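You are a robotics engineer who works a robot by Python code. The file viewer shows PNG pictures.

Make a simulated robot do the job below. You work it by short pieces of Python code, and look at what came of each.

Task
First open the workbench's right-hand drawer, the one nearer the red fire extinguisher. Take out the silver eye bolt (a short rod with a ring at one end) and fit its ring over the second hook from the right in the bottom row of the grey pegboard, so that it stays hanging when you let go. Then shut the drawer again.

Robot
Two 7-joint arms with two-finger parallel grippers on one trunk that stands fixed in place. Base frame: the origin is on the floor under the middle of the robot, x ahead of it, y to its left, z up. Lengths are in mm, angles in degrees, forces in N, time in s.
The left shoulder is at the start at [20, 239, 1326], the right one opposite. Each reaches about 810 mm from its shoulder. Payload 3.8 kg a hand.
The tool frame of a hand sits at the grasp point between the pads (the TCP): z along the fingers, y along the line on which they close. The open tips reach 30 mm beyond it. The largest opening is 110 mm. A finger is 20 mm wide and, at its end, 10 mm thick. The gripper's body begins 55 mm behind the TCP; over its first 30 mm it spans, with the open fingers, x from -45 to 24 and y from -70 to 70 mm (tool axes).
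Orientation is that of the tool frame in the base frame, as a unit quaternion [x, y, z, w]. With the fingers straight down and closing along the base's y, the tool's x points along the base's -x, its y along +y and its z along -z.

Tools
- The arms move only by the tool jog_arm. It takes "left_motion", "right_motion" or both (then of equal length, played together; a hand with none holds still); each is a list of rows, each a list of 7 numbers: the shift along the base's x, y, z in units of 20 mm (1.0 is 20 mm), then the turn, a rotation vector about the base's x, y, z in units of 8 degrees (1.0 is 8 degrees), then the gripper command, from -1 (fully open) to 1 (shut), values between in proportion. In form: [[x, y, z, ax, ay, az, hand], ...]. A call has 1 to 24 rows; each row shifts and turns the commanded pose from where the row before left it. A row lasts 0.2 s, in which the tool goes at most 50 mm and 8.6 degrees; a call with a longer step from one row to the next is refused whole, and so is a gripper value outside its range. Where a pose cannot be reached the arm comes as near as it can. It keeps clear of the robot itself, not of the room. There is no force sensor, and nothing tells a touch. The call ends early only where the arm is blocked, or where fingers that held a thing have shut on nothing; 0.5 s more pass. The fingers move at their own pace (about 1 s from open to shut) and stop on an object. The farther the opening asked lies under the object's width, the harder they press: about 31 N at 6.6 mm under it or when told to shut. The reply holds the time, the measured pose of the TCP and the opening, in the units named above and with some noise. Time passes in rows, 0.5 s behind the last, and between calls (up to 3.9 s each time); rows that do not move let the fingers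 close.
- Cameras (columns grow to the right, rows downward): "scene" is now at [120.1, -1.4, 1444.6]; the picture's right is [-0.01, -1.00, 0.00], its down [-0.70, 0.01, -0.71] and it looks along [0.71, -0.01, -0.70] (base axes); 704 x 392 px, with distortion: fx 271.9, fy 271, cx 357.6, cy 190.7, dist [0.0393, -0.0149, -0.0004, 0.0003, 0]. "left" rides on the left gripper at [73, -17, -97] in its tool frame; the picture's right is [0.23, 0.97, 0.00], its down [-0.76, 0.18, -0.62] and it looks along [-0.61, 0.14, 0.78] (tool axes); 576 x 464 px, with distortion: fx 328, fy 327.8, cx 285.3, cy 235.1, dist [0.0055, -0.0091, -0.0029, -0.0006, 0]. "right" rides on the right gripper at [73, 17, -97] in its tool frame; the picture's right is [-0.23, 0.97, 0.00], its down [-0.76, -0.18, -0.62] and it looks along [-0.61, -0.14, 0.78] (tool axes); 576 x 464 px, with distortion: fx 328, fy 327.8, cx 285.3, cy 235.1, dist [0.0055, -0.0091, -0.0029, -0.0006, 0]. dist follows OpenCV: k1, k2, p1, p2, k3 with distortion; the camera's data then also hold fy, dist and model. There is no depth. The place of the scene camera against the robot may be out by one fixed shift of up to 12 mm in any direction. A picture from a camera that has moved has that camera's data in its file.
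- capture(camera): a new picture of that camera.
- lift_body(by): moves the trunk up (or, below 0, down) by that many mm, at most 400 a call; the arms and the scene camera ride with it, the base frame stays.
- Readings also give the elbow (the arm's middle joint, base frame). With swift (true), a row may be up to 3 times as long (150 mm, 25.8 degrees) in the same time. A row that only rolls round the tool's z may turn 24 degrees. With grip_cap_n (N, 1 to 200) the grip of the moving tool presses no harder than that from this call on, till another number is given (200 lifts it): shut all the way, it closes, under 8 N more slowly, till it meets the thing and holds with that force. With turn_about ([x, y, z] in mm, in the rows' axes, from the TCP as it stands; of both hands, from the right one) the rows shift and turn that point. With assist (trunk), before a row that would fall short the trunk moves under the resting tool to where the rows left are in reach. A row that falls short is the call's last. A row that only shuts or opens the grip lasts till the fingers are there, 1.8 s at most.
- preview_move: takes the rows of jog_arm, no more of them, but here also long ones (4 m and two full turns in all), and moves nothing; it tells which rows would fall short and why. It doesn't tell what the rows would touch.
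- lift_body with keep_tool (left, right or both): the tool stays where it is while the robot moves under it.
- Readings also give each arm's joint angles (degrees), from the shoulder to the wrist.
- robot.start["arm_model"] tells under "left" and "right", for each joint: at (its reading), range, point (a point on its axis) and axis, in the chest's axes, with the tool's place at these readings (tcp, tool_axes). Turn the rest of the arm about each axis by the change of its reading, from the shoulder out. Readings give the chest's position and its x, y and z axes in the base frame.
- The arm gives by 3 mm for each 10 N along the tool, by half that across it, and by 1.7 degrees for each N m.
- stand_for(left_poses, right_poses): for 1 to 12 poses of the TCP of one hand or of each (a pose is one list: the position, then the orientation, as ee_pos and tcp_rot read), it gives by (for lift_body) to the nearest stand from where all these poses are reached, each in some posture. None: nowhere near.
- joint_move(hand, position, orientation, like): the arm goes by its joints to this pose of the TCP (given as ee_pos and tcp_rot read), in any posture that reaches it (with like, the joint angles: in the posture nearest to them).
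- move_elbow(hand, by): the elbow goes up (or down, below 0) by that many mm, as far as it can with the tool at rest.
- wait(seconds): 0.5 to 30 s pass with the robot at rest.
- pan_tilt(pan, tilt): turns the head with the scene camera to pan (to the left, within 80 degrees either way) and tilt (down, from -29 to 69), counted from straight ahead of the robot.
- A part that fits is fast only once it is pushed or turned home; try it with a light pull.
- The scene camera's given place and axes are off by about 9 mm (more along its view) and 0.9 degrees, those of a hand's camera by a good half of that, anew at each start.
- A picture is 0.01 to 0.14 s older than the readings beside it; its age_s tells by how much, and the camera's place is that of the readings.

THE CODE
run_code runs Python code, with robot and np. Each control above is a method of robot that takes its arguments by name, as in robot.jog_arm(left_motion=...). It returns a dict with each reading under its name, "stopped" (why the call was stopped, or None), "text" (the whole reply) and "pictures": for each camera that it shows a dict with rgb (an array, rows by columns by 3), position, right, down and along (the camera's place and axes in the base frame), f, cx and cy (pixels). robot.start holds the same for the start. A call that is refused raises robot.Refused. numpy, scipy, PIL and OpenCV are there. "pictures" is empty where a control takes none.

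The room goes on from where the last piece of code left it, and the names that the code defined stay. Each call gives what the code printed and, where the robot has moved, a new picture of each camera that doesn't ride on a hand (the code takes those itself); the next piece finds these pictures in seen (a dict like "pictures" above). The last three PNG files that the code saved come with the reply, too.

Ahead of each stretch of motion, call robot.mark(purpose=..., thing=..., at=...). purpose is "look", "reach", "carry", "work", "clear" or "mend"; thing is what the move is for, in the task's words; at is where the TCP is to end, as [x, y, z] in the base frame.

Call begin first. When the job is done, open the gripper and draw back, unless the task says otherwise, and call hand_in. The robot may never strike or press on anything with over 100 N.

Request:
begin()

```text
The code runs in /workdir/runs/start0.
t: 0.0
left_ee_pos: [475.9, 137.3, 1484.0]
left_tcp_rot: [0.0, 1.0, 0.0, 0.001]
left_opening: 110.0
left_joint angles: [131.4, 14.6, -99.4, 52.2, 122.0, -115.2, 41.5]
left_elbow: [264.8, 291.5, 1533.6]
right_ee_pos: [424.9, -235.0, 1559.4]
right_tcp_rot: [0.001, 1.0, 0.0, 0.001]
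right_opening: 110.0
right_joint angles: [154.0, 15.7, -139.1, 49.8, -31.3, 115.2, -160.0]
right_elbow: [176.7, -308.1, 1599.4]
trunk travel left (down, up): [-423.0, 147.0]
chest position: [0.1, 1.1, 1327.0]
chest axes: [[1.0, 0.0, 0.0], [0.0, 1.0, 0.0], [0.0, 0.0, 1.0]]
head pan, tilt: [-0.8, 44.8]
at 0 s; pictures: scene
```

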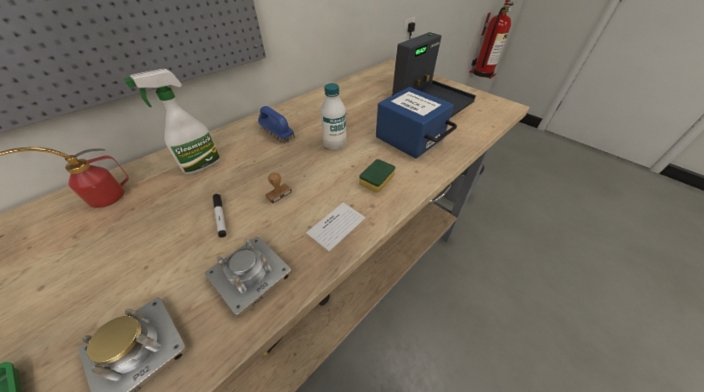

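```python
import json, PIL.Image as I
print(robot.start.keys())
for k,v in robot.start.items():
    if k not in('pictures',): print(k, v)
p=robot.start['pictures']['scene']
print({k:v for k,v in p.items() if k!='rgb'})
I.fromarray(p['rgb']).resize((1408,784),I.LANCZOS).save('s0.png')
for c in ('left','right'):
    r=robot.capture(camera=c); q=r['pictures'][c]; print({k:v for k,v in q.items() if k!='rgb'}); I.fromarray(q['rgb']).save(c+'0.png')
```

```text
dict_keys(['stopped', 'text', 't', 'left_ee_pos', 'left_tcp_rot', 'left_opening', 'left_joint angles', 'left_elbow', 'right_ee_pos', 'right_tcp_rot', 'right_opening', 'right_joint angles', 'right_elbow', 'trunk travel left (down, up)', 'chest position', 'chest axes', 'head pan, tilt', 'pictures', 'arm_model'])
stopped None
text t: 0.0
left_ee_pos: [475.9, 137.3, 1484.0]
left_tcp_rot: [0.0, 1.0, 0.0, 0.001]
left_opening: 110.0
left_joint angles: [131.4, 14.6, -99.4, 52.2, 122.0, -115.2, 41.5]
left_elbow: [264.8, 291.5, 1533.6]
right_ee_pos: [424.9, -235.0, 1559.4]
right_tcp_rot: [0.001, 1.0, 0.0, 0.001]
right_opening: 110.0
right_joint angles: [154.0, 15.7, -139.1, 49.8, -31.3, 115.2, -160.0]
right_elbow: [176.7, -308.1, 1599.4]
trunk travel left (down, up): [-423.0, 147.0]
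chest position: [0.1, 1.1, 1327.0]
chest axes: [[1.0, 0.0, 0.0], [0.0, 1.0, 0.0], [0.0, 0.0, 1.0]]
head pan, tilt: [-0.8, 44.8]
t 0.0
left_ee_pos [475.9, 137.3, 1484.0]
left_tcp_rot [0.0, 1.0, 0.0, 0.001]
left_opening 110.0
left_joint angles [131.4, 14.6, -99.4, 52.2, 122.0, -115.2, 41.5]
left_elbow [264.8, 291.5, 1533.6]
right_ee_pos [424.9, -235.0, 1559.4]
right_tcp_rot [0.001, 1.0, 0.0, 0.001]
right_opening 110.0
right_joint angles [154.0, 15.7, -139.1, 49.8, -31.3, 115.2, -160.0]
right_elbow [176.7, -308.1, 1599.4]
trunk travel left (down, up) [-423.0, 147.0]
chest position [0.1, 1.1, 1327.0]
chest axes [[1.0, 0.0, 0.0], [0.0, 1.0, 0.0], [0.0, 0.0, 1.0]]
head pan, tilt [-0.8, 44.8]
arm_model {'left': {'at': [131.37, 14.64, -99.39, 52.19, 122.02, -115.17, 41.52], 'range': [[-66.0, 170.0], [-23.0, 147.0], [-147.0, 147.0], [2.0, 144.0], [-164.0, 164.0], [-115.0, 115.0], [-172.0, 172.0]], 'point': [[20.0, 169.8, 0.0], [20.0, 238.8, 0.0], [90.2, 263.3, 61.8], [262.8, 292.1, 207.4], [339.0, 258.2, 262.1], [476.3, 136.9, 348.2], [476.3, 136.9, 293.2]], 'axis': [[0.0, -1.0, 0.0], [-0.6609, 0.0, 0.7505], [-0.7261, -0.2527, -0.6394], [0.6211, 0.1579, -0.7677], [-0.6782, 0.5993, -0.4254], [-0.6624, -0.7491, 0.0006], [0.0003, 0.0006, 1.0]], 'slides': [False, False, False, False, False, False, False], 'tcp': [476.2, 136.8, 158.2], 'tool_axes': [[-1.0, -0.0006, 0.0003], [-0.0006, 1.0, -0.0006], [-0.0003, -0.0006, -1.0]]}, 'right': {'at': [154.04, 15.69, -139.08, 49.84, -31.35, 115.16, -160.03], 'range': [[-66.0, 170.0], [-23.0, 147.0], [-147.0, 147.0], [2.0, 144.0], [-164.0, 164.0], [-115.0, 115.0], [-172.0, 172.0]], 'point': [[20.0, -169.8, 0.0], [20.0, -238.8, 0.0], [60.8, -265.0, 83.7], [178.3, -307.3, 274.0], [254.3, -296.2, 337.5], [426.4, -234.0, 423.9], [426.5, -233.9, 368.9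]], 'axis': [[0.0, -1.0, 0.0], [0.8991, 0.0, -0.4378], [0.4215, -0.2704, 0.8656], [-0.4994, 0.7275, 0.4705], [0.8503, 0.3075, 0.4271], [-0.3401, 0.9404, 0.0001], [0.002, 0.0008, -1.0]], 'slides': [False, False, False, False, False, False, False], 'tcp': [426.8, -233.8, 233.9], 'tool_axes': [[-1.0, 0.0014, -0.002], [0.0014, 1.0, 0.0008], [0.002, 0.0008, -1.0]]}}
{'position': array([ 1.2010e+02, -1.4000e+00,  1.4446e+03]), 'right': array([-0.0135, -0.9999,  0.    ]), 'down': array([-0.705 ,  0.0095, -0.7092]), 'along': array([ 0.7091, -0.0096, -0.705 ]), 'f': 271.9, 'cx': 357.6, 'cy': 190.7, 'fy': 271.0, 'dist': array([ 0.0393, -0.0149, -0.0004,  0.0003,  0.    ]), 'model': 'radial', 'age_s': 0.03}
{'position': array([ 403.1,  120. , 1581.2]), 'right': array([-0.229 ,  0.9734,  0.    ]), 'down': array([0.7606, 0.1789, 0.6241]), 'along': array([ 0.6075,  0.1429, -0.7813]), 'f': 328.0, 'cx': 285.3, 'cy': 235.1, 'fy': 327.8, 'dist': array([ 0.0055, -0.0091, -0.0029, -0.0006,  0.    ]), 'model': 'radial', 'age_s': 0.028}
{'position': array([ 355.1, -217.8, 1656.6]), 'right': array([0.2295, 0.9733, 0.002 ]), 'down': array([ 0.7596, -0.1804,  0.6248]), 'along': array([ 0.6085, -0.1419, -0.7807]), 'f': 328.0, 'cx': 285.3, 'cy': 235.1, 'fy': 327.8, 'dist': array([ 0.0055, -0.0091, -0.0029, -0.0006,  0.    ]), 'model': 'radial', 'age_s': 0.036}
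at 0 s; pictures: s0.png, left0.png, right0.png
```

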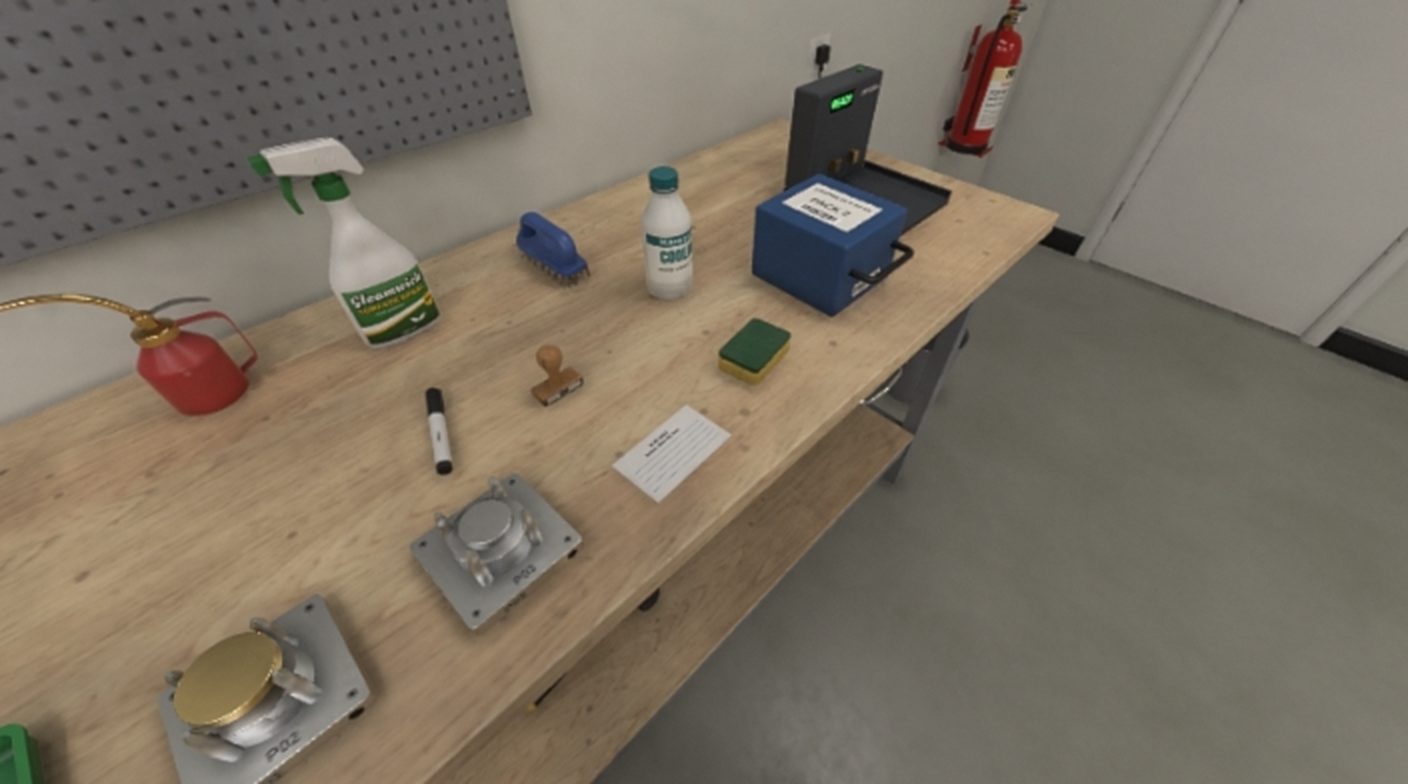

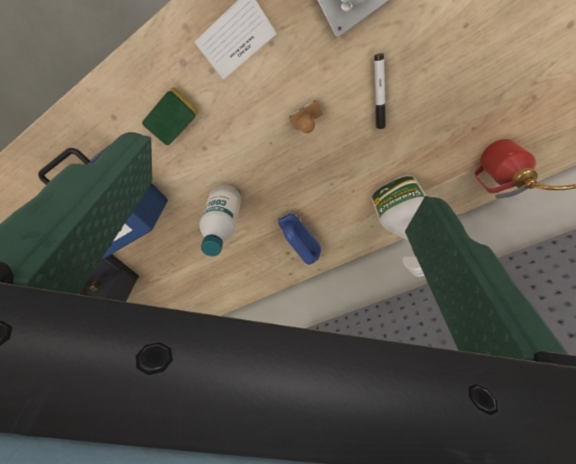

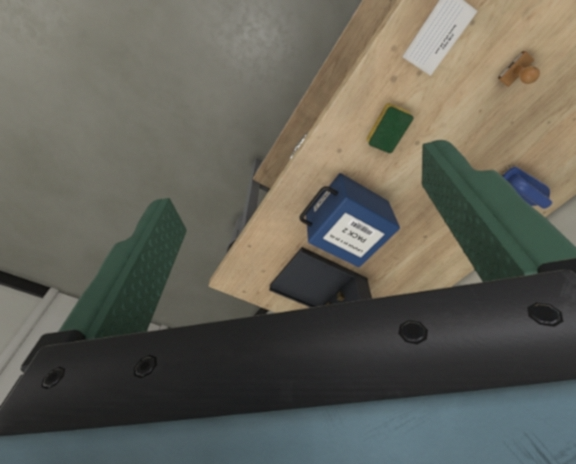

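```python
import cv2
from scipy.spatial.transform import Rotation as R
np.set_printoptions(precision=1,suppress=True)
def K(p): return np.array([[p['f'],0,p['cx']],[0,p.get('fy',p['f']),p['cy']],[0,0,1.]])
def Rc(p): return np.array([p['right'],p['down'],p['along']]).T
def ray(p,u,v):
    n=cv2.undistortPoints(np.array([[[u,v]]],float),K(p),np.array(p['dist'],float))[0,0]
    d=Rc(p)@np.array([n[0],n[1],1.]); return np.array(p['position'],float),d/np.linalg.norm(d)
def proj(p,X):
    X=np.atleast_2d(np.array(X,float)); c=(X-p['position'])@Rc(p)
    return cv2.projectPoints(c,np.zeros(3),np.zeros(3),K(p),np.array(p['dist'],float))[0][:,0]
def tri(*obs):
    A=np.zeros((3,3));b=np.zeros(3);rs=[]
    for p,u,v in obs:
        o,d=ray(p,u,v);M=np.eye(3)-np.outer(d,d);A+=M;b+=M@o;rs.append((o,M))
    X=np.linalg.solve(A,b);return X,[round(float(np.linalg.norm(M@(X-o))),1) for o,M in rs]
def onz(p,u,v,z):
    o,d=ray(p,u,v);return o+d*(z-o[2])/d[2]
def onplane(p,u,v,P,n):
    o,d=ray(p,u,v);return o+d*((np.array(P)-o)@n)/(d@n)
def crop(p,box,s,name,grid=None):
    im=I.fromarray(p['rgb'] if isinstance(p,dict) else p).crop(box); im=im.resize((im.width*s,im.height*s),I.BICUBIC)
    if grid:
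        from PIL import ImageDraw
        d=ImageDraw.Draw(im)
        for x in range((box[0]//grid+1)*grid,box[2],grid):
            X=(x-box[0]+.5)*s; d.line([X,0,X,8],fill='yellow'); d.text((X+2,8),str(x),fill='yellow')
        for y in range((box[1]//grid+1)*grid,box[3],grid):
            Y=(y-box[1]+.5)*s; d.line([0,Y,8,Y],fill='yellow'); d.text((10,Y-4),str(y),fill='yellow')
    im.save(name); return im
S0=robot.start['pictures']['scene']
L0=robot.capture(camera='left')['pictures']['left']; R0=robot.capture(camera='right')['pictures']['right']
print('card corners',tri((S0,306.3,232),(L0,275.5,34),(R0,476,11)))
print(tri((S0,343,202.5),(L0,224,79),(R0,431,74)))
print(tri((S0,365,217),(L0,195,42),(R0,403,56)))
print('bench corner',tri((S0,529,107),(R0,208,286)))
crop(S0,(400,150,500,250),8,'a.png',10); crop(R0,(240,100,340,200),8,'b.png',10)
```

```text
card corners (array([490.8, 114.3, 936.7]), [6.7, 9.5, 5.3])
(array([580.6,  36.1, 937.7]), [8.9, 11.1, 3.5])
(array([534.2, -18.5, 936.1]), [8.2, 10.6, 3.2])
bench corner (array([1041. , -631.5,  954.6]), [5.7, 5.7])
at 0 s; pictures: a.png, b.png
```

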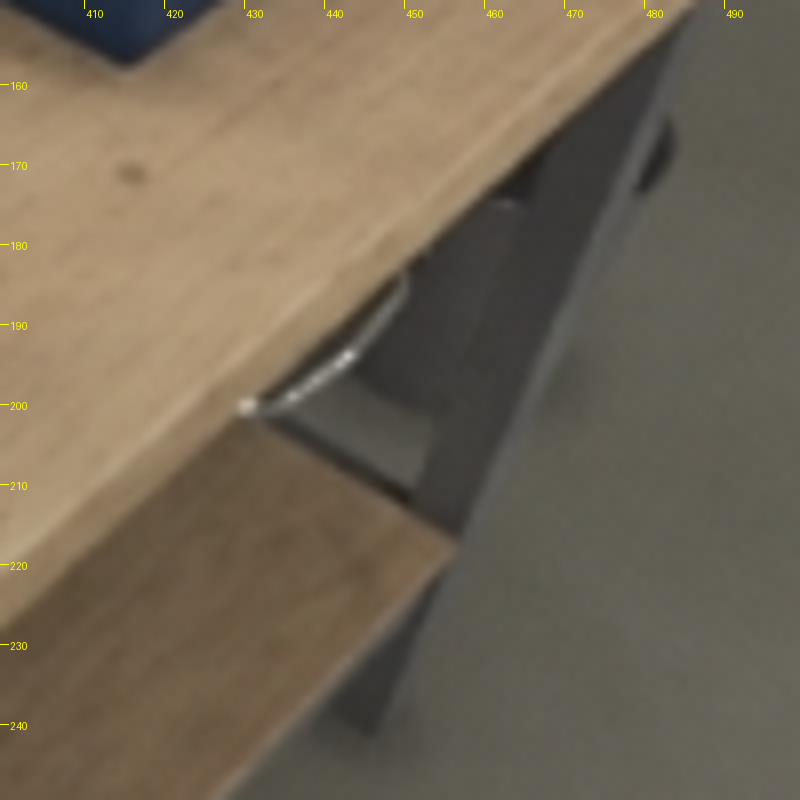

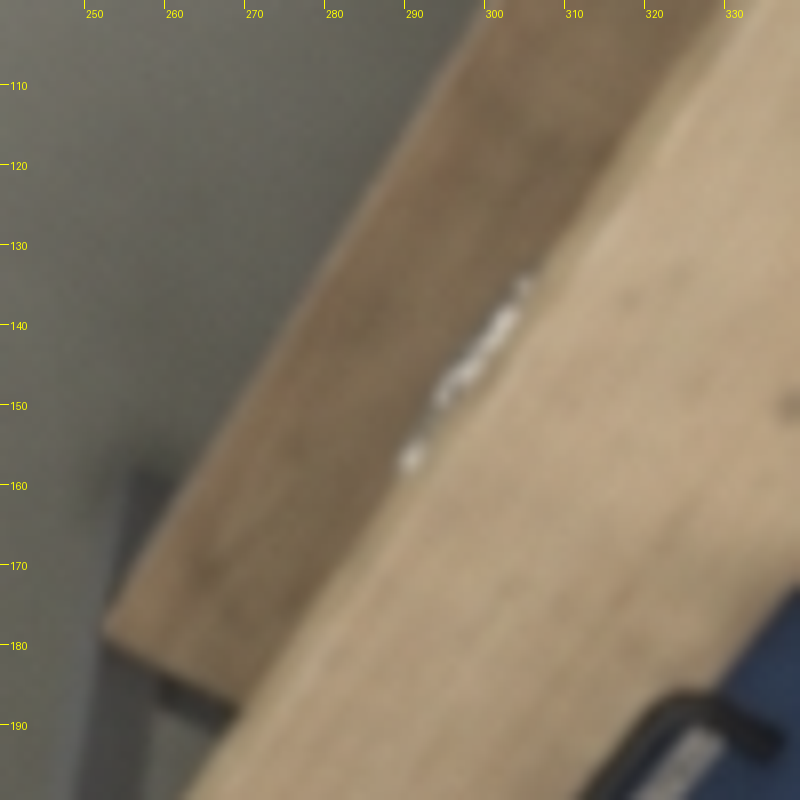

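```python
for uv in [(213,392),(310,297),(400,217),(480,151),(529,107)]: print('edge',onz(S0,*uv,940))
for uv in [(0,213),(140,158),(250,118),(393,60)]: print('back',onz(S0,*uv,940))
print('handle',tri((S0,442,194.5),(R0,297.5,146)))
robot.mark(purpose='look',thing='grey pegboard and its hooks',at=[425,-235,1559])
r=robot.pan_tilt(pan=35,tilt=15); print(r['text'])
S1=robot.capture(camera='scene')['pictures']['scene']
crop(S1,(0,0,704,392),2,'a.png')
```

```text
edge [204.  212.8 940. ]
edge [344.5  85.  940. ]
edge [ 536.6 -108.6  940. ]
edge [ 795.2 -384.7  940. ]
edge [1063.2 -653.6  940. ]
back [563.  843.5 940. ]
back [772.5 628.3 940. ]
back [1001.6  370.4  940. ]
back [1559.2 -198.6  940. ]
handle (array([ 705.6, -267.9,  843.8]), [1.9, 1.9])
t: 1.4
left_ee_pos: [475.9, 137.3, 1484.0]
left_tcp_rot: [0.0, 1.0, 0.0, 0.001]
left_opening: 110.0
left_joint angles: [131.4, 14.6, -99.4, 52.2, 122.0, -115.2, 41.5]
left_elbow: [264.8, 291.5, 1533.6]
right_ee_pos: [424.9, -235.0, 1559.4]
right_tcp_rot: [0.001, 1.0, 0.0, 0.001]
right_opening: 110.0
right_joint angles: [154.0, 15.7, -139.1, 49.8, -31.3, 115.2, -160.0]
right_elbow: [176.7, -308.1, 1599.4]
trunk travel left (down, up): [-423.0, 147.0]
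chest position: [0.1, 1.1, 1327.0]
chest axes: [[1.0, 0.0, 0.0], [0.0, 1.0, 0.0], [0.0, 0.0, 1.0]]
head pan, tilt: [35.0, 14.9]
at 1 s; pictures: scene, a.png
```

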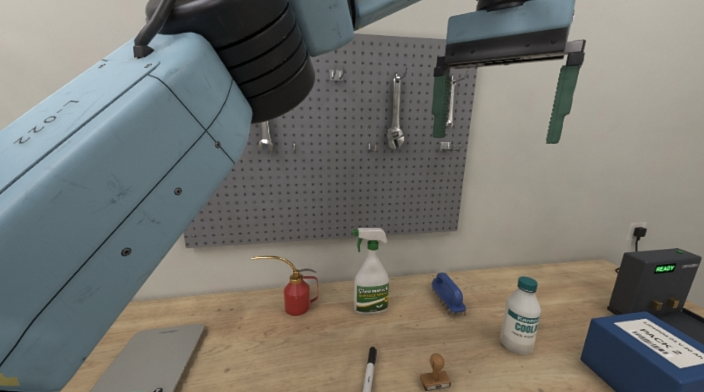

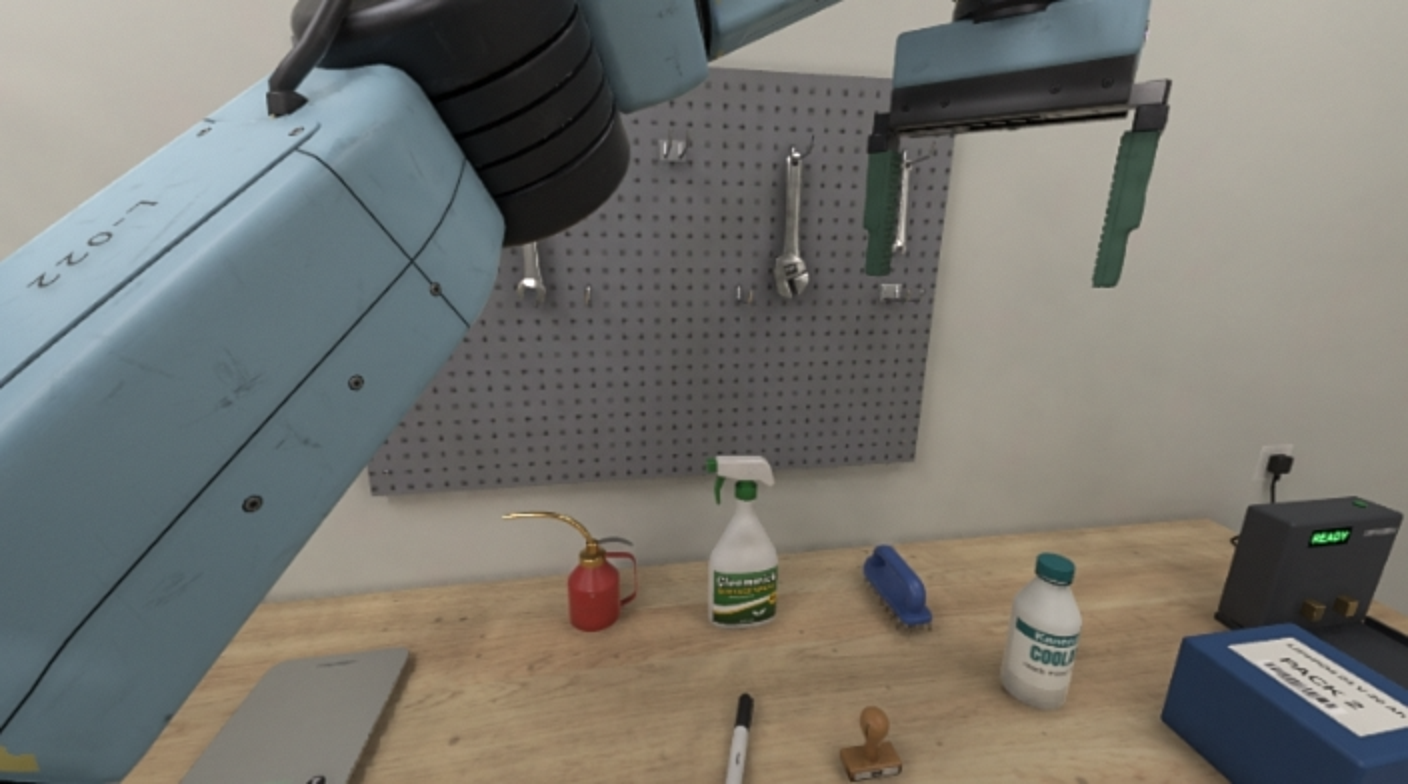

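```python
def avg(cam,n=6):
    ps=[robot.capture(camera=cam)['pictures'][cam] for i in range(n)]
    p=dict(ps[-1]); p['rgb']=np.mean([q['rgb'].astype(float) for q in ps],0).round().astype(np.uint8)
    for k in('position','right','down','along'): p[k]=np.mean([q[k] for q in ps],0)
    return p
S1=avg('scene')
print({k:v for k,v in S1.items() if k!='rgb'})
crop(S1,(240,50,480,180),6,'a.png',20)
crop(S1,(350,125,470,170),12,'b.png',10)
print('board BR',tri((S0,266,57),(S1,457.5,230.5),(L0,314,326)))
```

```text
{'position': array([ 117.2,   67.2, 1502.4]), 'right': array([ 0.6, -0.8,  0. ]), 'down': array([-0.2, -0.1, -1. ]), 'along': array([ 0.8,  0.6, -0.3]), 'f': 271.9, 'cx': 357.6, 'cy': 190.7, 'fy': 271.0, 'dist': array([ 0., -0., -0.,  0.,  0.]), 'model': 'radial', 'age_s': 0.047}
board BR (array([ 956.5,  277.1, 1160.3]), [25.4, 9.1, 34.1])
at 1 s; pictures: a.png, b.png
```

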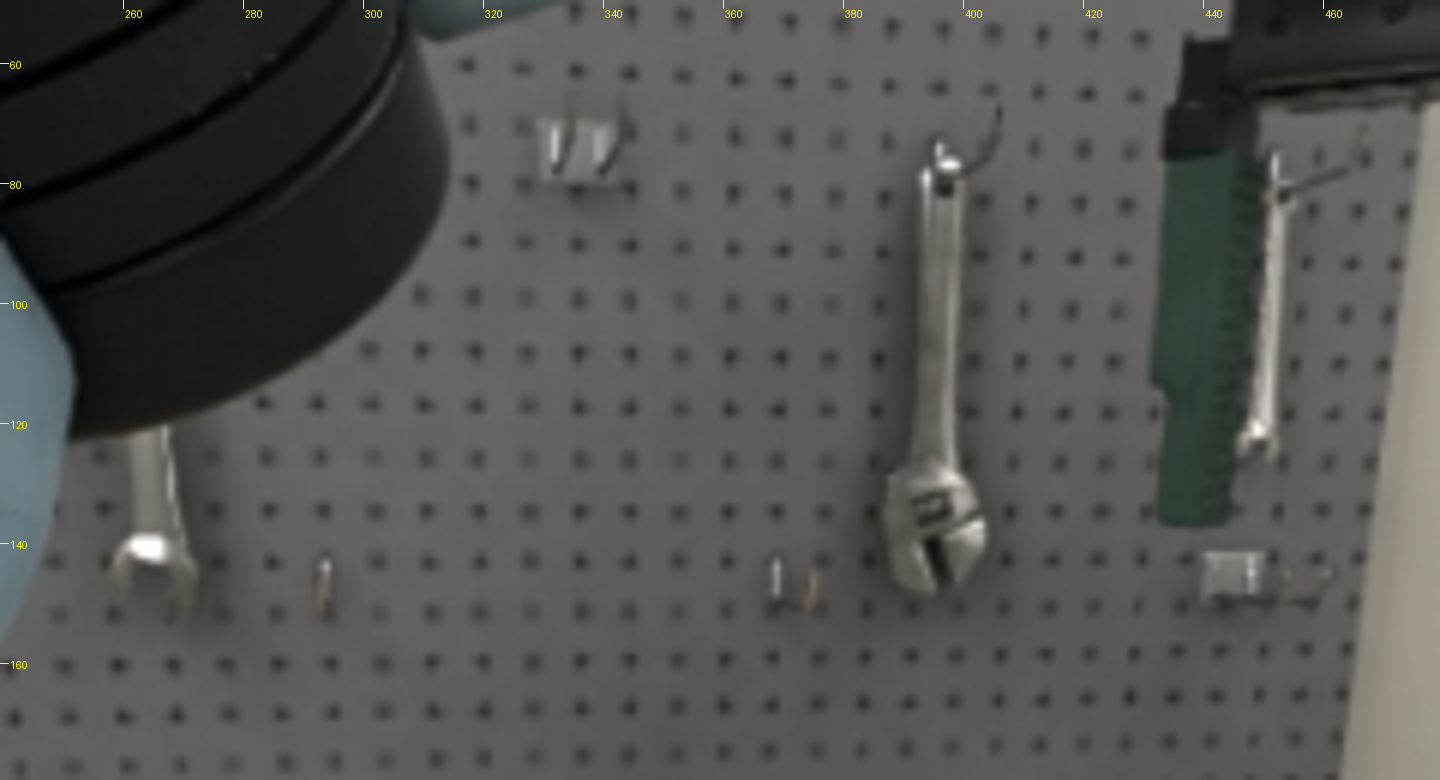

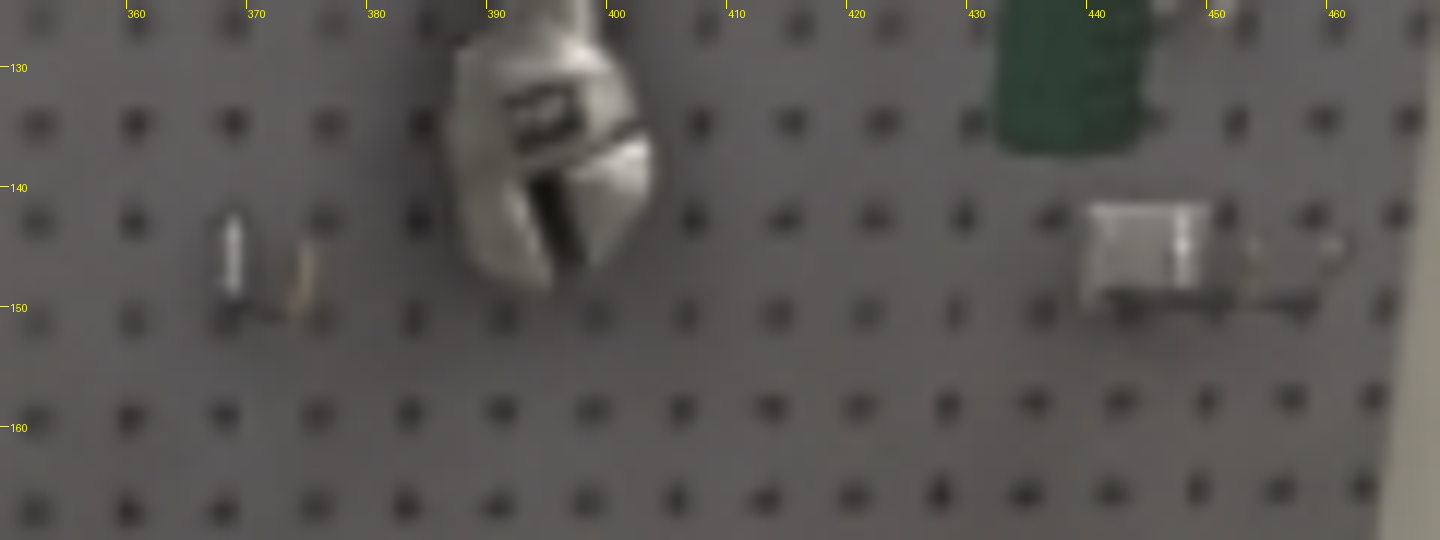

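```python
from scipy import ndimage as ndi, optimize as opt
def holes(p,mask,s1=1.0,s2=3.0,thr=4):
    g=p['rgb'].astype(float).mean(2)
    d=ndi.gaussian_filter(g,s2)-ndi.gaussian_filter(g,s1)
    m=(d==ndi.maximum_filter(d,int(s1*4+1)))&(d>thr)&mask
    out=[]
    for y,x in zip(*np.nonzero(m)):
        if 0<y<d.shape[0]-1 and 0<x<d.shape[1]-1:
            dx=(d[y,x-1]-d[y,x+1])/(2*(d[y,x-1]-2*d[y,x]+d[y,x+1])); dy=(d[y-1,x]-d[y+1,x])/(2*(d[y-1,x]-2*d[y,x]+d[y+1,x]))
            out.append((x+dx,y+dy))
    return np.array(out)
def polymask(p,poly):
    m=np.zeros(p['rgb'].shape[:2],np.uint8); cv2.fillPoly(m,[np.array(poly,np.int32)],1); return m>0
H1=holes(S1,polymask(S1,[(192,243),(192,222),(250,160),(285,160),(285,120),(325,95),(350,90),(355,42),(428,44),(428,155),(462,155),(455,226),(350,226),(345,235)]))
n0=np.array([.7071,.7071,0]); e0=np.array([.7071,-.7071,0]); ez=np.array([0,0,1.])
P=np.array([onplane(S1,*h,n0*975,n0) for h in H1])
import matplotlib; matplotlib.use('Agg'); import matplotlib.pyplot as plt
plt.figure(figsize=(12,9)); plt.plot(P@e0,P[:,2],'.'); plt.axis('equal'); plt.grid(); plt.savefig('a.png'); plt.close()
print(len(H1)); 
h=onplane(S1,369,150,n0*975,n0); print(h,h@e0)
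```

```text
Traceback (most recent call last):
  File "code5", line 18, in <module>
    import matplotlib; matplotlib.use('Agg'); import matplotlib.pyplot as plt
    ^^^^^^^^^^^^^^^^^
ModuleNotFoundError: No module named 'matplotlib'
at 1 s; pictures: none, as the robot has not moved
```

```python
print(len(H1))
best=[]
for yaw in np.arange(41,50,.25):
    n=np.array([np.cos(np.radians(yaw)),np.sin(np.radians(yaw)),0]); e=np.array([n[1],-n[0],0])
    P0=onplane(S1,369,150,n0*975,n0)
    P=np.array([onplane(S1,*h,P0,n) for h in H1])
    for pit in np.arange(22,29,.05):
        a=abs(np.exp(2j*np.pi*(P@e)/pit).mean()); b=abs(np.exp(2j*np.pi*P[:,2]/pit).mean())
        best.append((a+b,a,b,yaw,pit))
best.sort(reverse=True); print(best[:4]); print(P0)
_,_,_,yaw,pit=best[0]
n=np.array([np.cos(np.radians(yaw)),np.sin(np.radians(yaw)),0]); e=np.array([n[1],-n[0],0])
P=np.array([onplane(S1,*h,P0,n) for h in H1])
O=onplane(S1,368.7,151.2,P0,n)
ij=np.c_[(P-O)@e,(P-O)[:,2]]/pit; ok=np.abs(ij-ij.round()).max(1)<.3
print(ok.sum())
def pnp(p,ijr,uv,pitch=25.4):
    obj=np.c_[ijr[:,0]*pitch,np.zeros(len(ijr)),ijr[:,1]*pitch]  # x right, y into wall, z up
    okk,rv,tv=cv2.solvePnP(obj,uv,K(p),np.array(p['dist'],float),flags=cv2.SOLVEPNP_SQPNP)
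    rv,tv=cv2.solvePnPRefineLM(obj,uv,K(p),np.array(p['dist'],float),rv,tv)
    res=np.linalg.norm(cv2.projectPoints(obj,rv,tv,K(p),np.array(p['dist'],float))[0][:,0]-uv,axis=1)
    return Rc(p)@cv2.Rodrigues(rv)[0], Rc(p)@tv[:,0]+p['position'],res
Rb,Ob,res=pnp(S1,ij[ok].round(),H1[ok])
np.set_printoptions(precision=3,suppress=True)
print(Rb,Ob,np.median(res),res.max(),Ob@n0)
```

```text
495
[(np.float64(1.6781444663149339), np.float64(0.7737490662366355), np.float64(0.9043954000782982), np.float64(44.0), np.float64(25.40000000000005)), (np.float64(1.676528706967236), np.float64(0.7809558089469028), np.float64(0.8955728980203332), np.float64(44.0), np.float64(25.45000000000005)), (np.float64(1.6755495096478858), np.float64(0.7554343332040309), np.float64(0.920115176443855), np.float64(43.75), np.float64(25.40000000000005)), (np.float64(1.6752764368079347), np.float64(0.7628696346216185), np.float64(0.9124068021863162), np.float64(43.75), np.float64(25.45000000000005))]
[ 846.   532.8 1405.4]
482
[[ 0.707  0.707  0.   ]
 [-0.707  0.707 -0.016]
 [-0.012  0.011  1.   ]] [ 843.689  533.062 1401.847] 0.09947734780914279 2.756443326729397 973.5011013396138
at 1 s; pictures: none, as the robot has not moved
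```

```python
np.set_printoptions(precision=2,suppress=True)
AM=robot.start['arm_model']
def fk(h,q,chest=(0,0,1327.),allp=False):
    m=AM[h]; Rr=np.eye(3); t=np.zeros(3); pts=[]
    for i in range(7):
        a=np.array(m['axis'][i]); a=a/np.linalg.norm(a); p=np.array(m['point'][i])
        pts.append(Rr@p+t+chest)
        Ri=cv2.Rodrigues(a*np.radians(q[i]-m['at'][i]))[0]
        t=t+Rr@(p-Ri@p); Rr=Rr@Ri
    P=Rr@np.array(m['tcp'])+t+chest; T=Rr@np.array(m['tool_axes']).T
    return (P,T,pts) if allp else (P,T)
def ik(h,P,T,cz,q0,w=0.02):
    rg=np.array(AM[h]['range']); q0=np.clip(np.array(q0,float),rg[:,0]+1,rg[:,1]-1)
    def f(q):
        p,t=fk(h,q,(0,1,cz)); return np.r_[p-P,300*cv2.Rodrigues(t@T.T)[0][:,0],w*(q-q0)]
    s=opt.least_squares(f,q0,bounds=(rg[:,0],rg[:,1]),max_nfev=60)
    return s.x,np.linalg.norm(s.fun[:3]),np.degrees(np.linalg.norm(s.fun[3:6])/300)
def ikall(h,P,T,cz,n=25):
    rg=np.array(AM[h]['range']); rs=np.random.RandomState(0); out=[]
    for i in range(n):
        q,e1,e2=ik(h,P,T,cz,rs.uniform(rg[:,0],rg[:,1]),w=.003)
        if e1<1.5 and e2<.7: out.append((np.minimum(q-rg[:,0],rg[:,1]-q).min(),q,fk(h,q,(0,1,cz),True)[2][3]))
    out.sort(key=lambda a:-a[0]); return out
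def frame(z,x):
    z=np.array(z,float); z/=np.linalg.norm(z); x=np.array(x,float); x=x-z*(x@z); x/=np.linalg.norm(x); return np.array([x,np.cross(z,x),z]).T
n0=np.array([1,1,0])/2**.5; e0=np.array([1,-1,0])/2**.5
B=np.array([e0,n0,ez]).T
def W(e,n,z): return B@np.array([e,n,z],float)
def Bc(p): return np.array(p)@B
print('handle',Bc([705.6,-267.9,843.8]))
for uv in [(369,149),(374,151),(375,144.5)]: print(Bc(onplane(S1,*uv,Ob,e0)))
for cz in (1050,1000):
  for sx in (1,-1):
    T=frame(n0,sx*e0)
    print(cz,sx)
    for o in ikall('right',np.array([705.6,-267.9,843.8]),T,cz)[:4]: print('  ',round(o[0]),o[1].round(),o[2].round())
for sx in (1,-1):
    T=frame(n0,sx*e0)
    print(robot.stand_for(right_poses=[[705.6,-267.9,843.8]+list(R.from_matrix(T).as_quat()),list(W(688,60,844))+list(R.from_matrix(T).as_quat())])['text'])
```

```text
handle [688.37 309.5  843.8 ]
[ 219.65  966.73 1409.5 ]
[ 219.65  899.38 1410.94]
[ 219.65  888.55 1430.52]
1050 1
   31 [ 71.  31. -94.  33.  24.  47. -30.] [ 293. -381.  952.]
   31 [ 68.  31. -85.  33.  15.  47. -27.] [ 290. -381.  944.]
   31 [ 53.  19.  -9.  33. -69.  56.  -4.] [ 283. -337.  890.]
   31 [ 53.  18.  -8.  33. -70.  56.  -4.] [ 283. -336.  889.]
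1050 -1
   31 [ 53.  20. -14.  33. 116. -55.  -5.] [ 282. -342.  891.]
   31 [ 54.  22. -21.  33. 124. -53.  -6.] [ 281. -349.  895.]
   31 [ 53.  17.  -3.  33. 105. -58.  -3.] [ 284. -331.  888.]
   31 [ 55.  23. -26.  33. 129. -52.  -7.] [ 281. -353.  897.]
1000 1
   43 [ 53.  24. -18.  45. -66.  51.   7.] [ 275. -360.  843.]
   43 [ 72.  37. -84.  45.  11.  40. -22.] [ 282. -410.  918.]
   43 [ 73.  37. -87.  45.  14.  40. -23.] [ 283. -410.  921.]
   43 [ 67.  36. -71.  45.  -4.  40. -15.] [ 278. -407.  902.]
1000 -1
   43 [ 53.  25. -21.  45. 118. -49.   6.] [ 275. -365.  846.]
   43 [ 53.  23. -16.  45. 112. -51.   7.] [ 276. -358.  841.]
   43 [ 53.  24. -19.  45. 116. -50.   6.] [ 275. -363.  844.]
   41 [ 52.  18.  -2.  45.  98. -57.   9.] [ 280. -337.  834.]
by: -400.0
by: -400.0
at 1 s; pictures: scene
```

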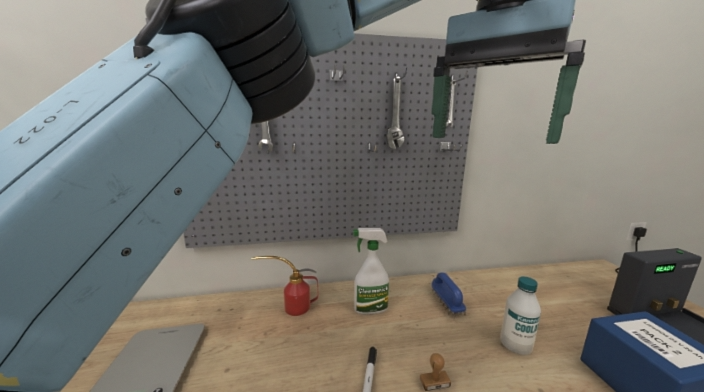

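```python
robot.mark(purpose='reach',thing="workbench's right-hand drawer handle",at=[706,-268,844])
r=robot.pan_tilt(pan=-22,tilt=28)
r=robot.lift_body(by=-310); print(r['text'])
S2=avg('scene')
crop(S2,(0,0,704,392),2,'a.png')
u,v=proj(S2,[705.6,-267.9,843.8])[0]; print(u,v)
crop(S2,(int(u)-70,int(v)-60,int(u)+70,int(v)+60),8,'b.png',10)
```

```text
t: 7.5
left_ee_pos: [476.3, 136.8, 1174.4]
left_tcp_rot: [0.0, 1.0, 0.0, 0.001]
left_opening: 110.0
left_joint angles: [131.4, 14.5, -99.5, 51.9, 122.0, -115.3, 41.3]
left_elbow: [263.6, 287.8, 1223.2]
right_ee_pos: [427.3, -234.2, 1250.2]
right_tcp_rot: [0.001, 1.0, 0.0, 0.001]
right_opening: 110.0
right_joint angles: [153.9, 15.6, -139.0, 49.6, -31.4, 115.3, -160.0]
right_elbow: [177.0, -309.6, 1289.8]
trunk travel left (down, up): [-113.0, 457.0]
chest position: [-1.0, -0.2, 1015.7]
chest axes: [[1.0, 0.0, -0.0001], [0.0, 1.0, 0.0], [0.0001, 0.0, 1.0]]
head pan, tilt: [-22.1, 27.9]
354.02679951098867 188.0913816748255
at 8 s; pictures: scene, a.png, b.png
```

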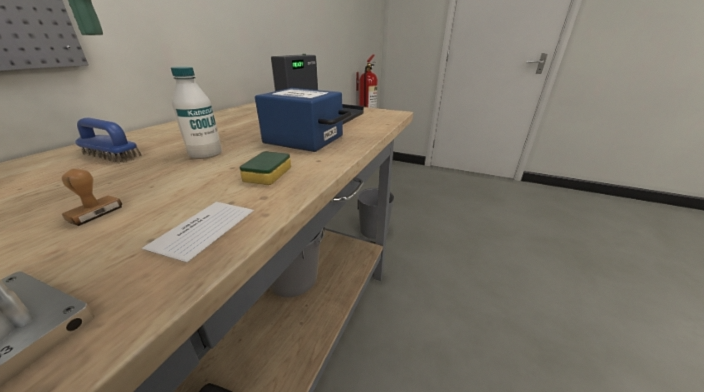

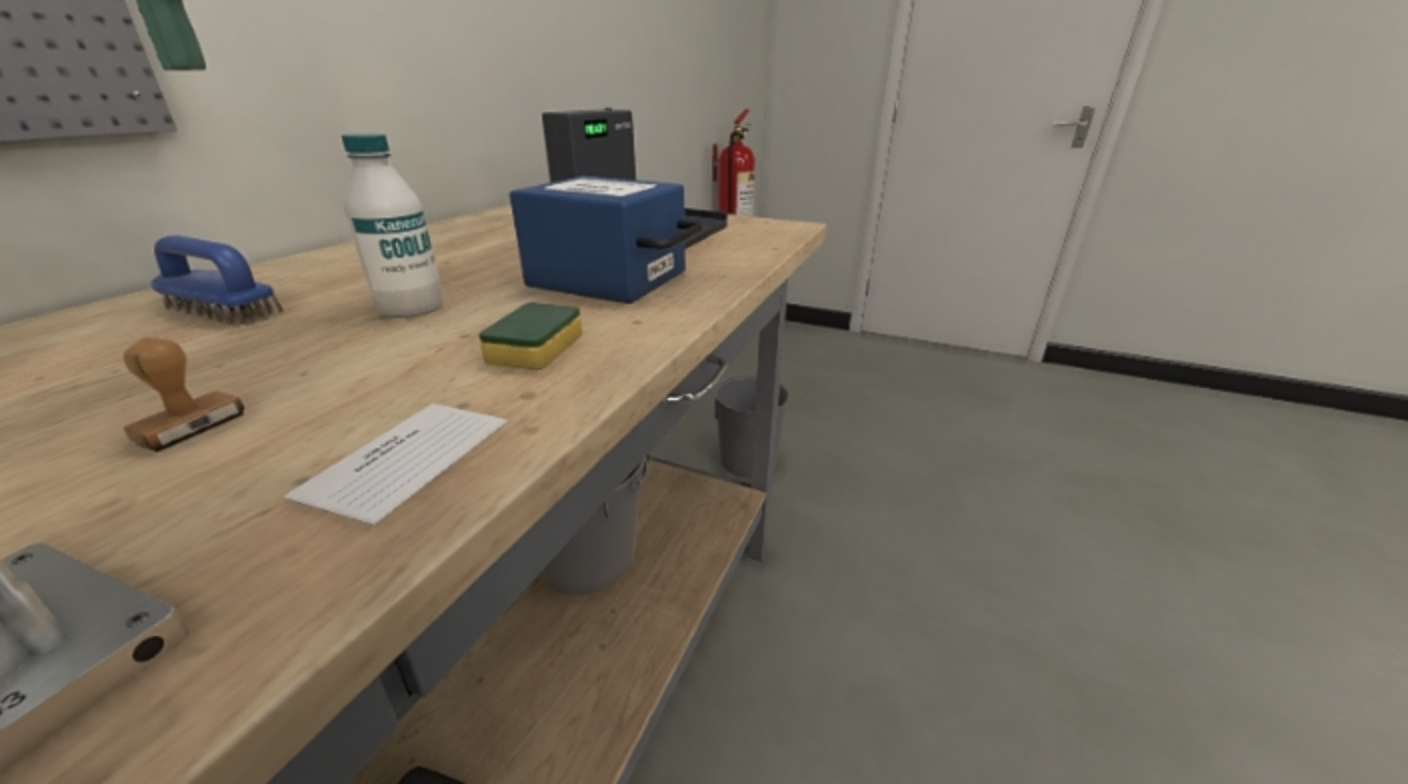

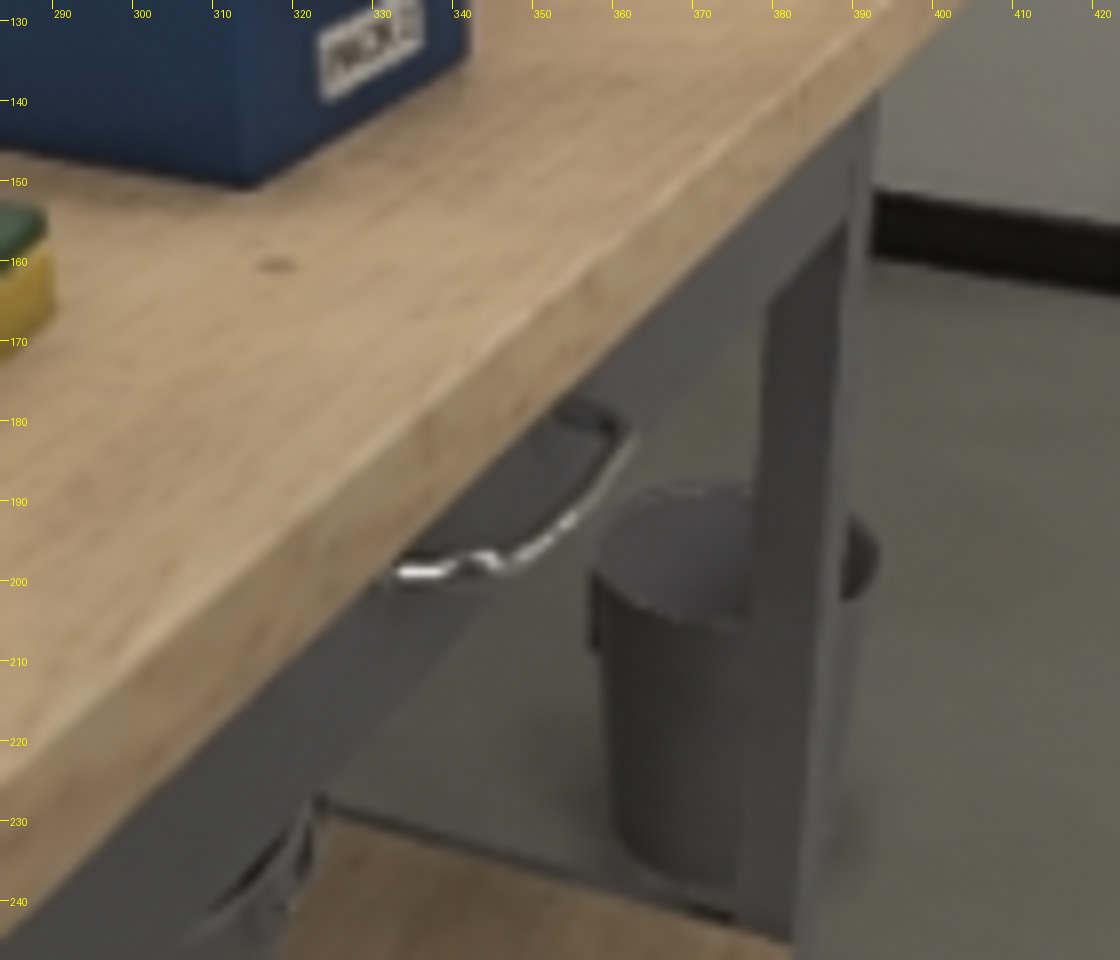

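```python
def T3(*o):
    X,e=tri(*o); return Bc(X),e
print('knot',T3((S0,416,171),(S2,318,160.5)))
print('card',T3((S0,365,217),(S2,252,210)),T3((S0,328.7,250),(S2,186.5,261)))
print('corner',T3((S0,529,107),(S2,413,111.5)))
print('handle near',T3((S0,430,200.3),(S2,341,198.5)),'far',T3((S0,450,184),(S2,361.5,181)))
for uv in [(332,199),(341,198.5),(347,198),(354,193),(359,186),(362,181),(353,178)]: print(uv,Bc(onz(S2,*uv,838)))
print('edge top',[Bc(onz(S2,*uv,937)) for uv in [(90,385),(200,295),(300,210),(380,141)]])
print('edge bottom',[Bc(onplane(S2,*uv,n0*298,n0)) for uv in [(130,391),(200,327),(300,229),(380,151)]])
print('front bottom',[Bc(onplane(S2,*uv,n0*343,n0)) for uv in [(210,346),(270,283),(320,228),(378,166),(390,153)]])
def state():
    r=robot.capture(camera='scene'); return r
r=state(); print(r.keys())
def pose(h,r=None):
    r=r or state(); return np.array(r[h+'_ee_pos'],float),R.from_quat(r[h+'_tcp_rot'])
def row(P0,R0_,P1,R1_,g):
    return list((P1-P0)/20)+list(np.degrees((R1_*R0_.inv()).as_rotvec())/8)+[g]
p,q=pose('right',r)
for sx in (1,-1):
    Rt=R.from_matrix(frame(n0,sx*e0))
    print(sx,np.degrees((Rt*q.inv()).magnitude()))
    print(robot.preview_move(right_motion=[row(p,q,W(690,200,840),Rt,0),row(W(690,200,840),Rt,W(690,305,840),Rt,0),row(W(690,305,840),Rt,W(690,20,840),Rt,0)])['text'])
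```

```text
knot (array([636.33, 380.78, 927.53]), [1.6, 1.6])
card (array([407.31, 371.45, 924.23]), [0.2, 0.2]) (array([283.15, 366.76, 919.83]), [0.4, 0.4])
corner (array([1224.27,  289.3 ,  935.81]), [2.2, 2.2])
handle near (array([657.09, 329.29, 825.45]), [2.5, 2.5]) far (array([765.19, 320.57, 827.58]), [0.7, 0.7])
(332, 199) [624.65 340.16 838.  ]
(341, 198.5) [635.39 321.08 838.  ]
(347, 198) [643.35 308.63 838.  ]
(354, 193) [673.69 303.16 838.  ]
(359, 186) [714.85 306.61 838.  ]
(362, 181) [746.26 310.74 838.  ]
(353, 178) [754.38 341.46 838.  ]
edge top [array([148.06, 290.91, 937.  ]), array([240.92, 287.14, 937.  ]), array([421.14, 285.49, 937.  ]), array([809.24, 283.94, 937.  ])]
edge bottom [array([164.7 , 298.  , 891.96]), array([235.22, 298.  , 887.98]), array([431.75, 298.  , 889.49]), array([856.3 , 298.  , 890.77])]
front bottom [array([259.78, 343.  , 791.32]), array([386.67, 343.  , 788.09]), array([565.39, 343.  , 790.18]), array([979.12, 343.  , 787.63]), array([1125.8 ,  343.  ,  787.49])]
dict_keys(['stopped', 'text', 'taken', 'pictures'])
Traceback (most recent call last):
  File "code9", line 19, in <module>
    p,q=pose('right',r)
        ~~~~^^^^^^^^^^^
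  File "code9", line 16, in pose
    r=r or state(); return np.array(r[h+'_ee_pos'],float),R.from_quat(r[h+'_tcp_rot'])
                                    ~^^^^^^^^^^^^^
KeyError: 'right_ee_pos'
at 8 s; pictures: none, as the robot has not moved
```

```python
last={'left_ee_pos':[476.3,136.8,1174.4],'left_tcp_rot':[0,1,0,.001],'right_ee_pos':[427.3,-234.2,1250.2],'right_tcp_rot':[.001,1,0,.001],'right_joint angles':[153.9,15.6,-139.0,49.6,-31.4,115.3,-160.0],'left_joint angles':[131.4,14.5,-99.5,51.9,122.0,-115.3,41.3],'chest position':[-1,-.2,1015.7]}
def pose(h): return np.array(last[h+'_ee_pos'],float),R.from_quat(last[h+'_tcp_rot'])
p,q=pose('right')
for sx in (1,-1):
    Rt=R.from_matrix(frame(n0,sx*e0))
    print(sx,np.degrees((Rt*q.inv()).magnitude()))
    print(robot.preview_move(right_motion=[row(p,q,W(690,200,840),Rt,0),row(W(690,200,840),Rt,W(690,305,840),Rt,0),row(W(690,305,840),Rt,W(690,20,840),Rt,0)])['text'])
Rt=R.from_matrix(frame(n0,e0))
qq,e1,e2=ik('right',W(693,215,838),Rt.as_matrix(),1016,[75,45,-90,60,14,40,-23]); print(qq,e1,e2)
q0=np.array(last['right_joint angles'])
for s in np.linspace(0,1,9):
    P,T,pts=fk('right',q0+(qq-q0)*s,(0,0,1016),True); print(Bc(P).round(),Bc(T[:,2]),Bc(T[:,0]),Bc(pts[3]).round())
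```

```text
1 148.60031739995824
right hand would fall short: row 1, 2, 3 (row 1: joint 5, 7 at its end (1 is at the shoulder); short by 104.0 mm and 33.0 degrees; another posture of the arm reaches the last pose; with assist the robot looks for a place from which the rows are in reach)
-1 98.33922026160604
right hand would fall short: row 2 (row 2: joint 7 at its end (1 is at the shoulder); short by 12.0 mm and 0.0 degrees; another posture of the arm reaches the last pose; with assist the robot looks for a place from which the rows are in reach)
[ 69.16  52.38 -88.47  58.6   19.6   42.36 -29.56] 0.000620311622319875 0.0
[ 467.  137. 1250.] [ 0.  0. -1.] [-0.71 -0.71 -0.  ] [ 343.  -90. 1290.]
[ 482.  190. 1186.] [-0.23  0.15 -0.96] [-0.82 -0.55  0.11] [ 390.  -77. 1253.]
[ 490.  233. 1131.] [-0.45  0.29 -0.84] [-0.87 -0.35  0.35] [ 429.  -69. 1208.]
[ 501.  264. 1085.] [-0.61  0.44 -0.66] [-0.76 -0.11  0.64] [ 460.  -69. 1159.]
[ 521.  284. 1044.] [-0.67  0.6  -0.44] [-0.46  0.13  0.88] [ 483.  -77. 1109.]
[ 553.  292. 1003.] [-0.63  0.75 -0.23] [-0.    0.29  0.96] [ 498.  -93. 1058.]
[596. 284. 956.] [-0.48  0.88 -0.07] [0.49 0.33 0.81] [ 504. -115. 1012.]
[645. 259. 901.] [-0.25  0.97  0.01] [0.86 0.22 0.46] [ 503. -144.  971.]
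[694. 214. 838.] [-0.  1. -0.] [ 1.  0. -0.] [ 497. -177.  938.]
at 8 s; pictures: scene
```

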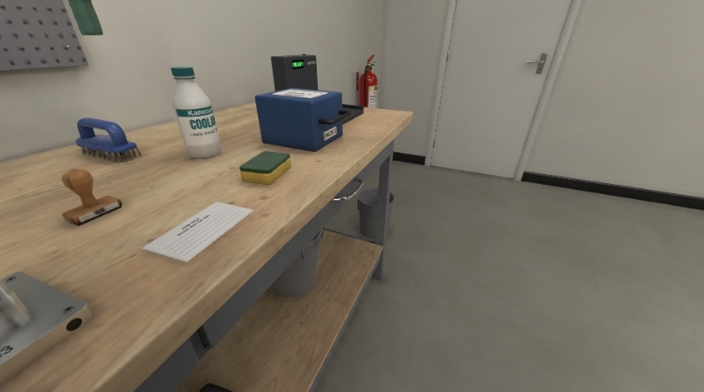

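```python
from scipy.spatial.transform import Slerp
from scipy.interpolate import CubicSpline, PchipInterpolator
def G(mm): return float(np.clip(1-2*mm/110,-1,1))
def torows(h,Ps,Qs,gs):
    p,q=pose(h); rows=[]
    if np.isscalar(gs): gs=[gs]*len(Ps)
    for P,Q,g in zip(Ps,Qs,gs):
        rows.append([float(x) for x in row(p,q,P,Q,g)]); p,q=P,Q
    return rows
def rinfo(rows):
    a=np.array(rows); return len(a),round(np.linalg.norm(a[:,:3],axis=1).max()*20,1),round(np.linalg.norm(a[:,3:6],axis=1).max()*8,2)
def show(h):
    p,q=pose(h); M=q.as_matrix()
    print(h,'bench',Bc(p).round(1),'z',Bc(M[:,2]),'x',Bc(M[:,0]),'open',last.get(h+'_opening'),'q',last[h+'_joint angles'],'elbow',Bc(last.get(h+'_elbow',[0,0,0])).round(),'cz',last['chest position'][2],'t',last.get('t'),'stopped',last.get('stopped'))
def jog(**k):
    global last
    last=robot.jog_arm(**k)
    for h in('left','right'):
        if h+'_motion' in k: show(h)
    if last['stopped']: print(last['text'])
    return last
p,q=pose('right'); Rh=R.from_matrix(frame(n0,e0))
rv=(Rh*q.inv()).as_rotvec(); a=np.linalg.norm(rv); rv2=-rv/a*(2*np.pi-a); tot=np.degrees(np.linalg.norm(rv2))
Pe=W(692,200,842)
ss=np.arange(1,25)/24
Qs=[R.from_rotvec(rv2*s*24*8.5/tot)*q for s in ss]
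Ps=[p+(Pe-p)*s for s in ss]
rows=torows('right',Ps,Qs,[G(110-55*s) for s in ss]); print(rinfo(rows))
print(robot.preview_move(right_motion=rows)['text'])
qq=np.array(last['right_joint angles'])
for P,Q in zip(Ps,Qs):
    qq,e1,e2=ik('right',P,Q.as_matrix(),1016,qq); print(Bc(P).round(),Bc(Q.as_matrix()[:,2]),Bc(P+Q.apply([73,17,-97])).round(),qq.round(),round(e1,1))
```

```text
(24, np.float64(19.6), np.float64(8.5))
right hand would fall short: row 1, 2, 3, 4, 5, 6, 7, 8, 9, 10, 11, 12, 13, 14, 15, 16, 17, 18, 19, 20, 21, 22, 23, 24 (row 1: joint 3, 6 at its end (1 is at the shoulder); short by 6.0 mm and 3.0 degrees; another posture of the arm reaches the last pose; with assist the robot looks for a place from which the rows are in reach)
[ 477.  139. 1233.] [-0.1  -0.04 -0.99] [ 420.  110. 1338.] [ 153.   14. -147.   49.  -23.  115. -158.] 4.8
[ 486.  142. 1216.] [-0.21 -0.06 -0.98] [ 438.  122. 1327.] [ 150.   16. -147.   51.  -21.  115. -151.] 11.5
[ 496.  144. 1199.] [-0.31 -0.07 -0.95] [ 457.  134. 1315.] [ 148.   18. -147.   51.  -18.  115. -145.] 17.5
[ 505.  147. 1182.] [-0.41 -0.08 -0.91] [ 478.  145. 1302.] [ 145.   20. -147.   52.  -15.  115. -138.] 22.4
[ 514.  150. 1165.] [-0.51 -0.07 -0.86] [ 499.  155. 1287.] [ 142.   22. -147.   51.  -11.  115. -132.] 26.4
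[ 524.  152. 1148.] [-0.6  -0.05 -0.8 ] [ 522.  163. 1270.] [ 138.   24. -147.   51.   -8.  115. -126.] 29.2
[ 533.  155. 1131.] [-0.68 -0.01 -0.74] [ 545.  171. 1252.] [ 135.   25. -147.   50.   -3.  115. -120.] 30.8
[ 543.  158. 1114.] [-0.75  0.03 -0.66] [ 568.  176. 1233.] [ 131.   27. -146.   49.    0.  115. -114.] 31.3
[ 552.  160. 1097.] [-0.8   0.08 -0.59] [ 591.  181. 1212.] [ 126.   30. -139.   47.    0.  115. -105.] 30.4
[ 561.  163. 1080.] [-0.85  0.14 -0.51] [ 613.  183. 1189.] [ 120.   33. -132.   44.    0.  115.  -97.] 28.3
[ 571.  166. 1063.] [-0.88  0.21 -0.43] [ 635.  184. 1165.] [ 114.   35. -125.   41.    0.  115.  -89.] 25.2
[ 580.  168. 1046.] [-0.89  0.28 -0.35] [ 656.  184. 1141.] [ 108.   36. -118.   37.    0.  115.  -82.] 21.2
[ 589.  171. 1029.] [-0.89  0.36 -0.27] [ 676.  182. 1115.] [ 102.   36. -112.   32.    0.  115.  -75.] 16.7
[ 599.  174. 1012.] [-0.88  0.44 -0.2 ] [ 695.  179. 1088.] [  97.   35. -106.   27.    0.  115.  -69.] 12.0
[608. 176. 995.] [-0.84  0.52 -0.13] [ 711.  175. 1061.] [  92.   33. -101.   21.    0.  115.  -64.] 7.3
[617. 179. 978.] [-0.8   0.6  -0.07] [ 726.  169. 1033.] [ 88.  31. -97.  14.   1. 115. -59.] 3.3
[627. 181. 961.] [-0.74  0.67 -0.02] [ 739.  163. 1006.] [ 86.  31. -96.  13.   4. 111. -54.] 0.0
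[636. 184. 944.] [-0.67  0.74  0.02] [750. 155. 978.] [ 83.  38. -95.  25.   6. 100. -51.] 0.0
[645. 187. 927.] [-0.59  0.81  0.05] [759. 148. 951.] [ 81.  42. -95.  32.   9.  92. -47.] 0.0
[655. 189. 910.] [-0.5   0.87  0.07] [766. 140. 925.] [ 79.  45. -96.  38.  12.  84. -45.] 0.0
[664. 192. 893.] [-0.4   0.91  0.08] [771. 132. 899.] [ 78.  47. -97.  42.  15.  76. -42.] 0.0
[673. 195. 876.] [-0.3   0.95  0.07] [774. 124. 874.] [ 76.  49. -97.  46.  18.  68. -40.] 0.0
[683. 197. 859.] [-0.19  0.98  0.06] [775. 117. 851.] [ 75.  51. -98.  50.  22.  61. -38.] 0.0
[692. 200. 842.] [-0.09  1.    0.03] [775. 110. 828.] [ 74.  52. -98.  53.  25.  53. -36.] 0.0
at 8 s; pictures: scene
```

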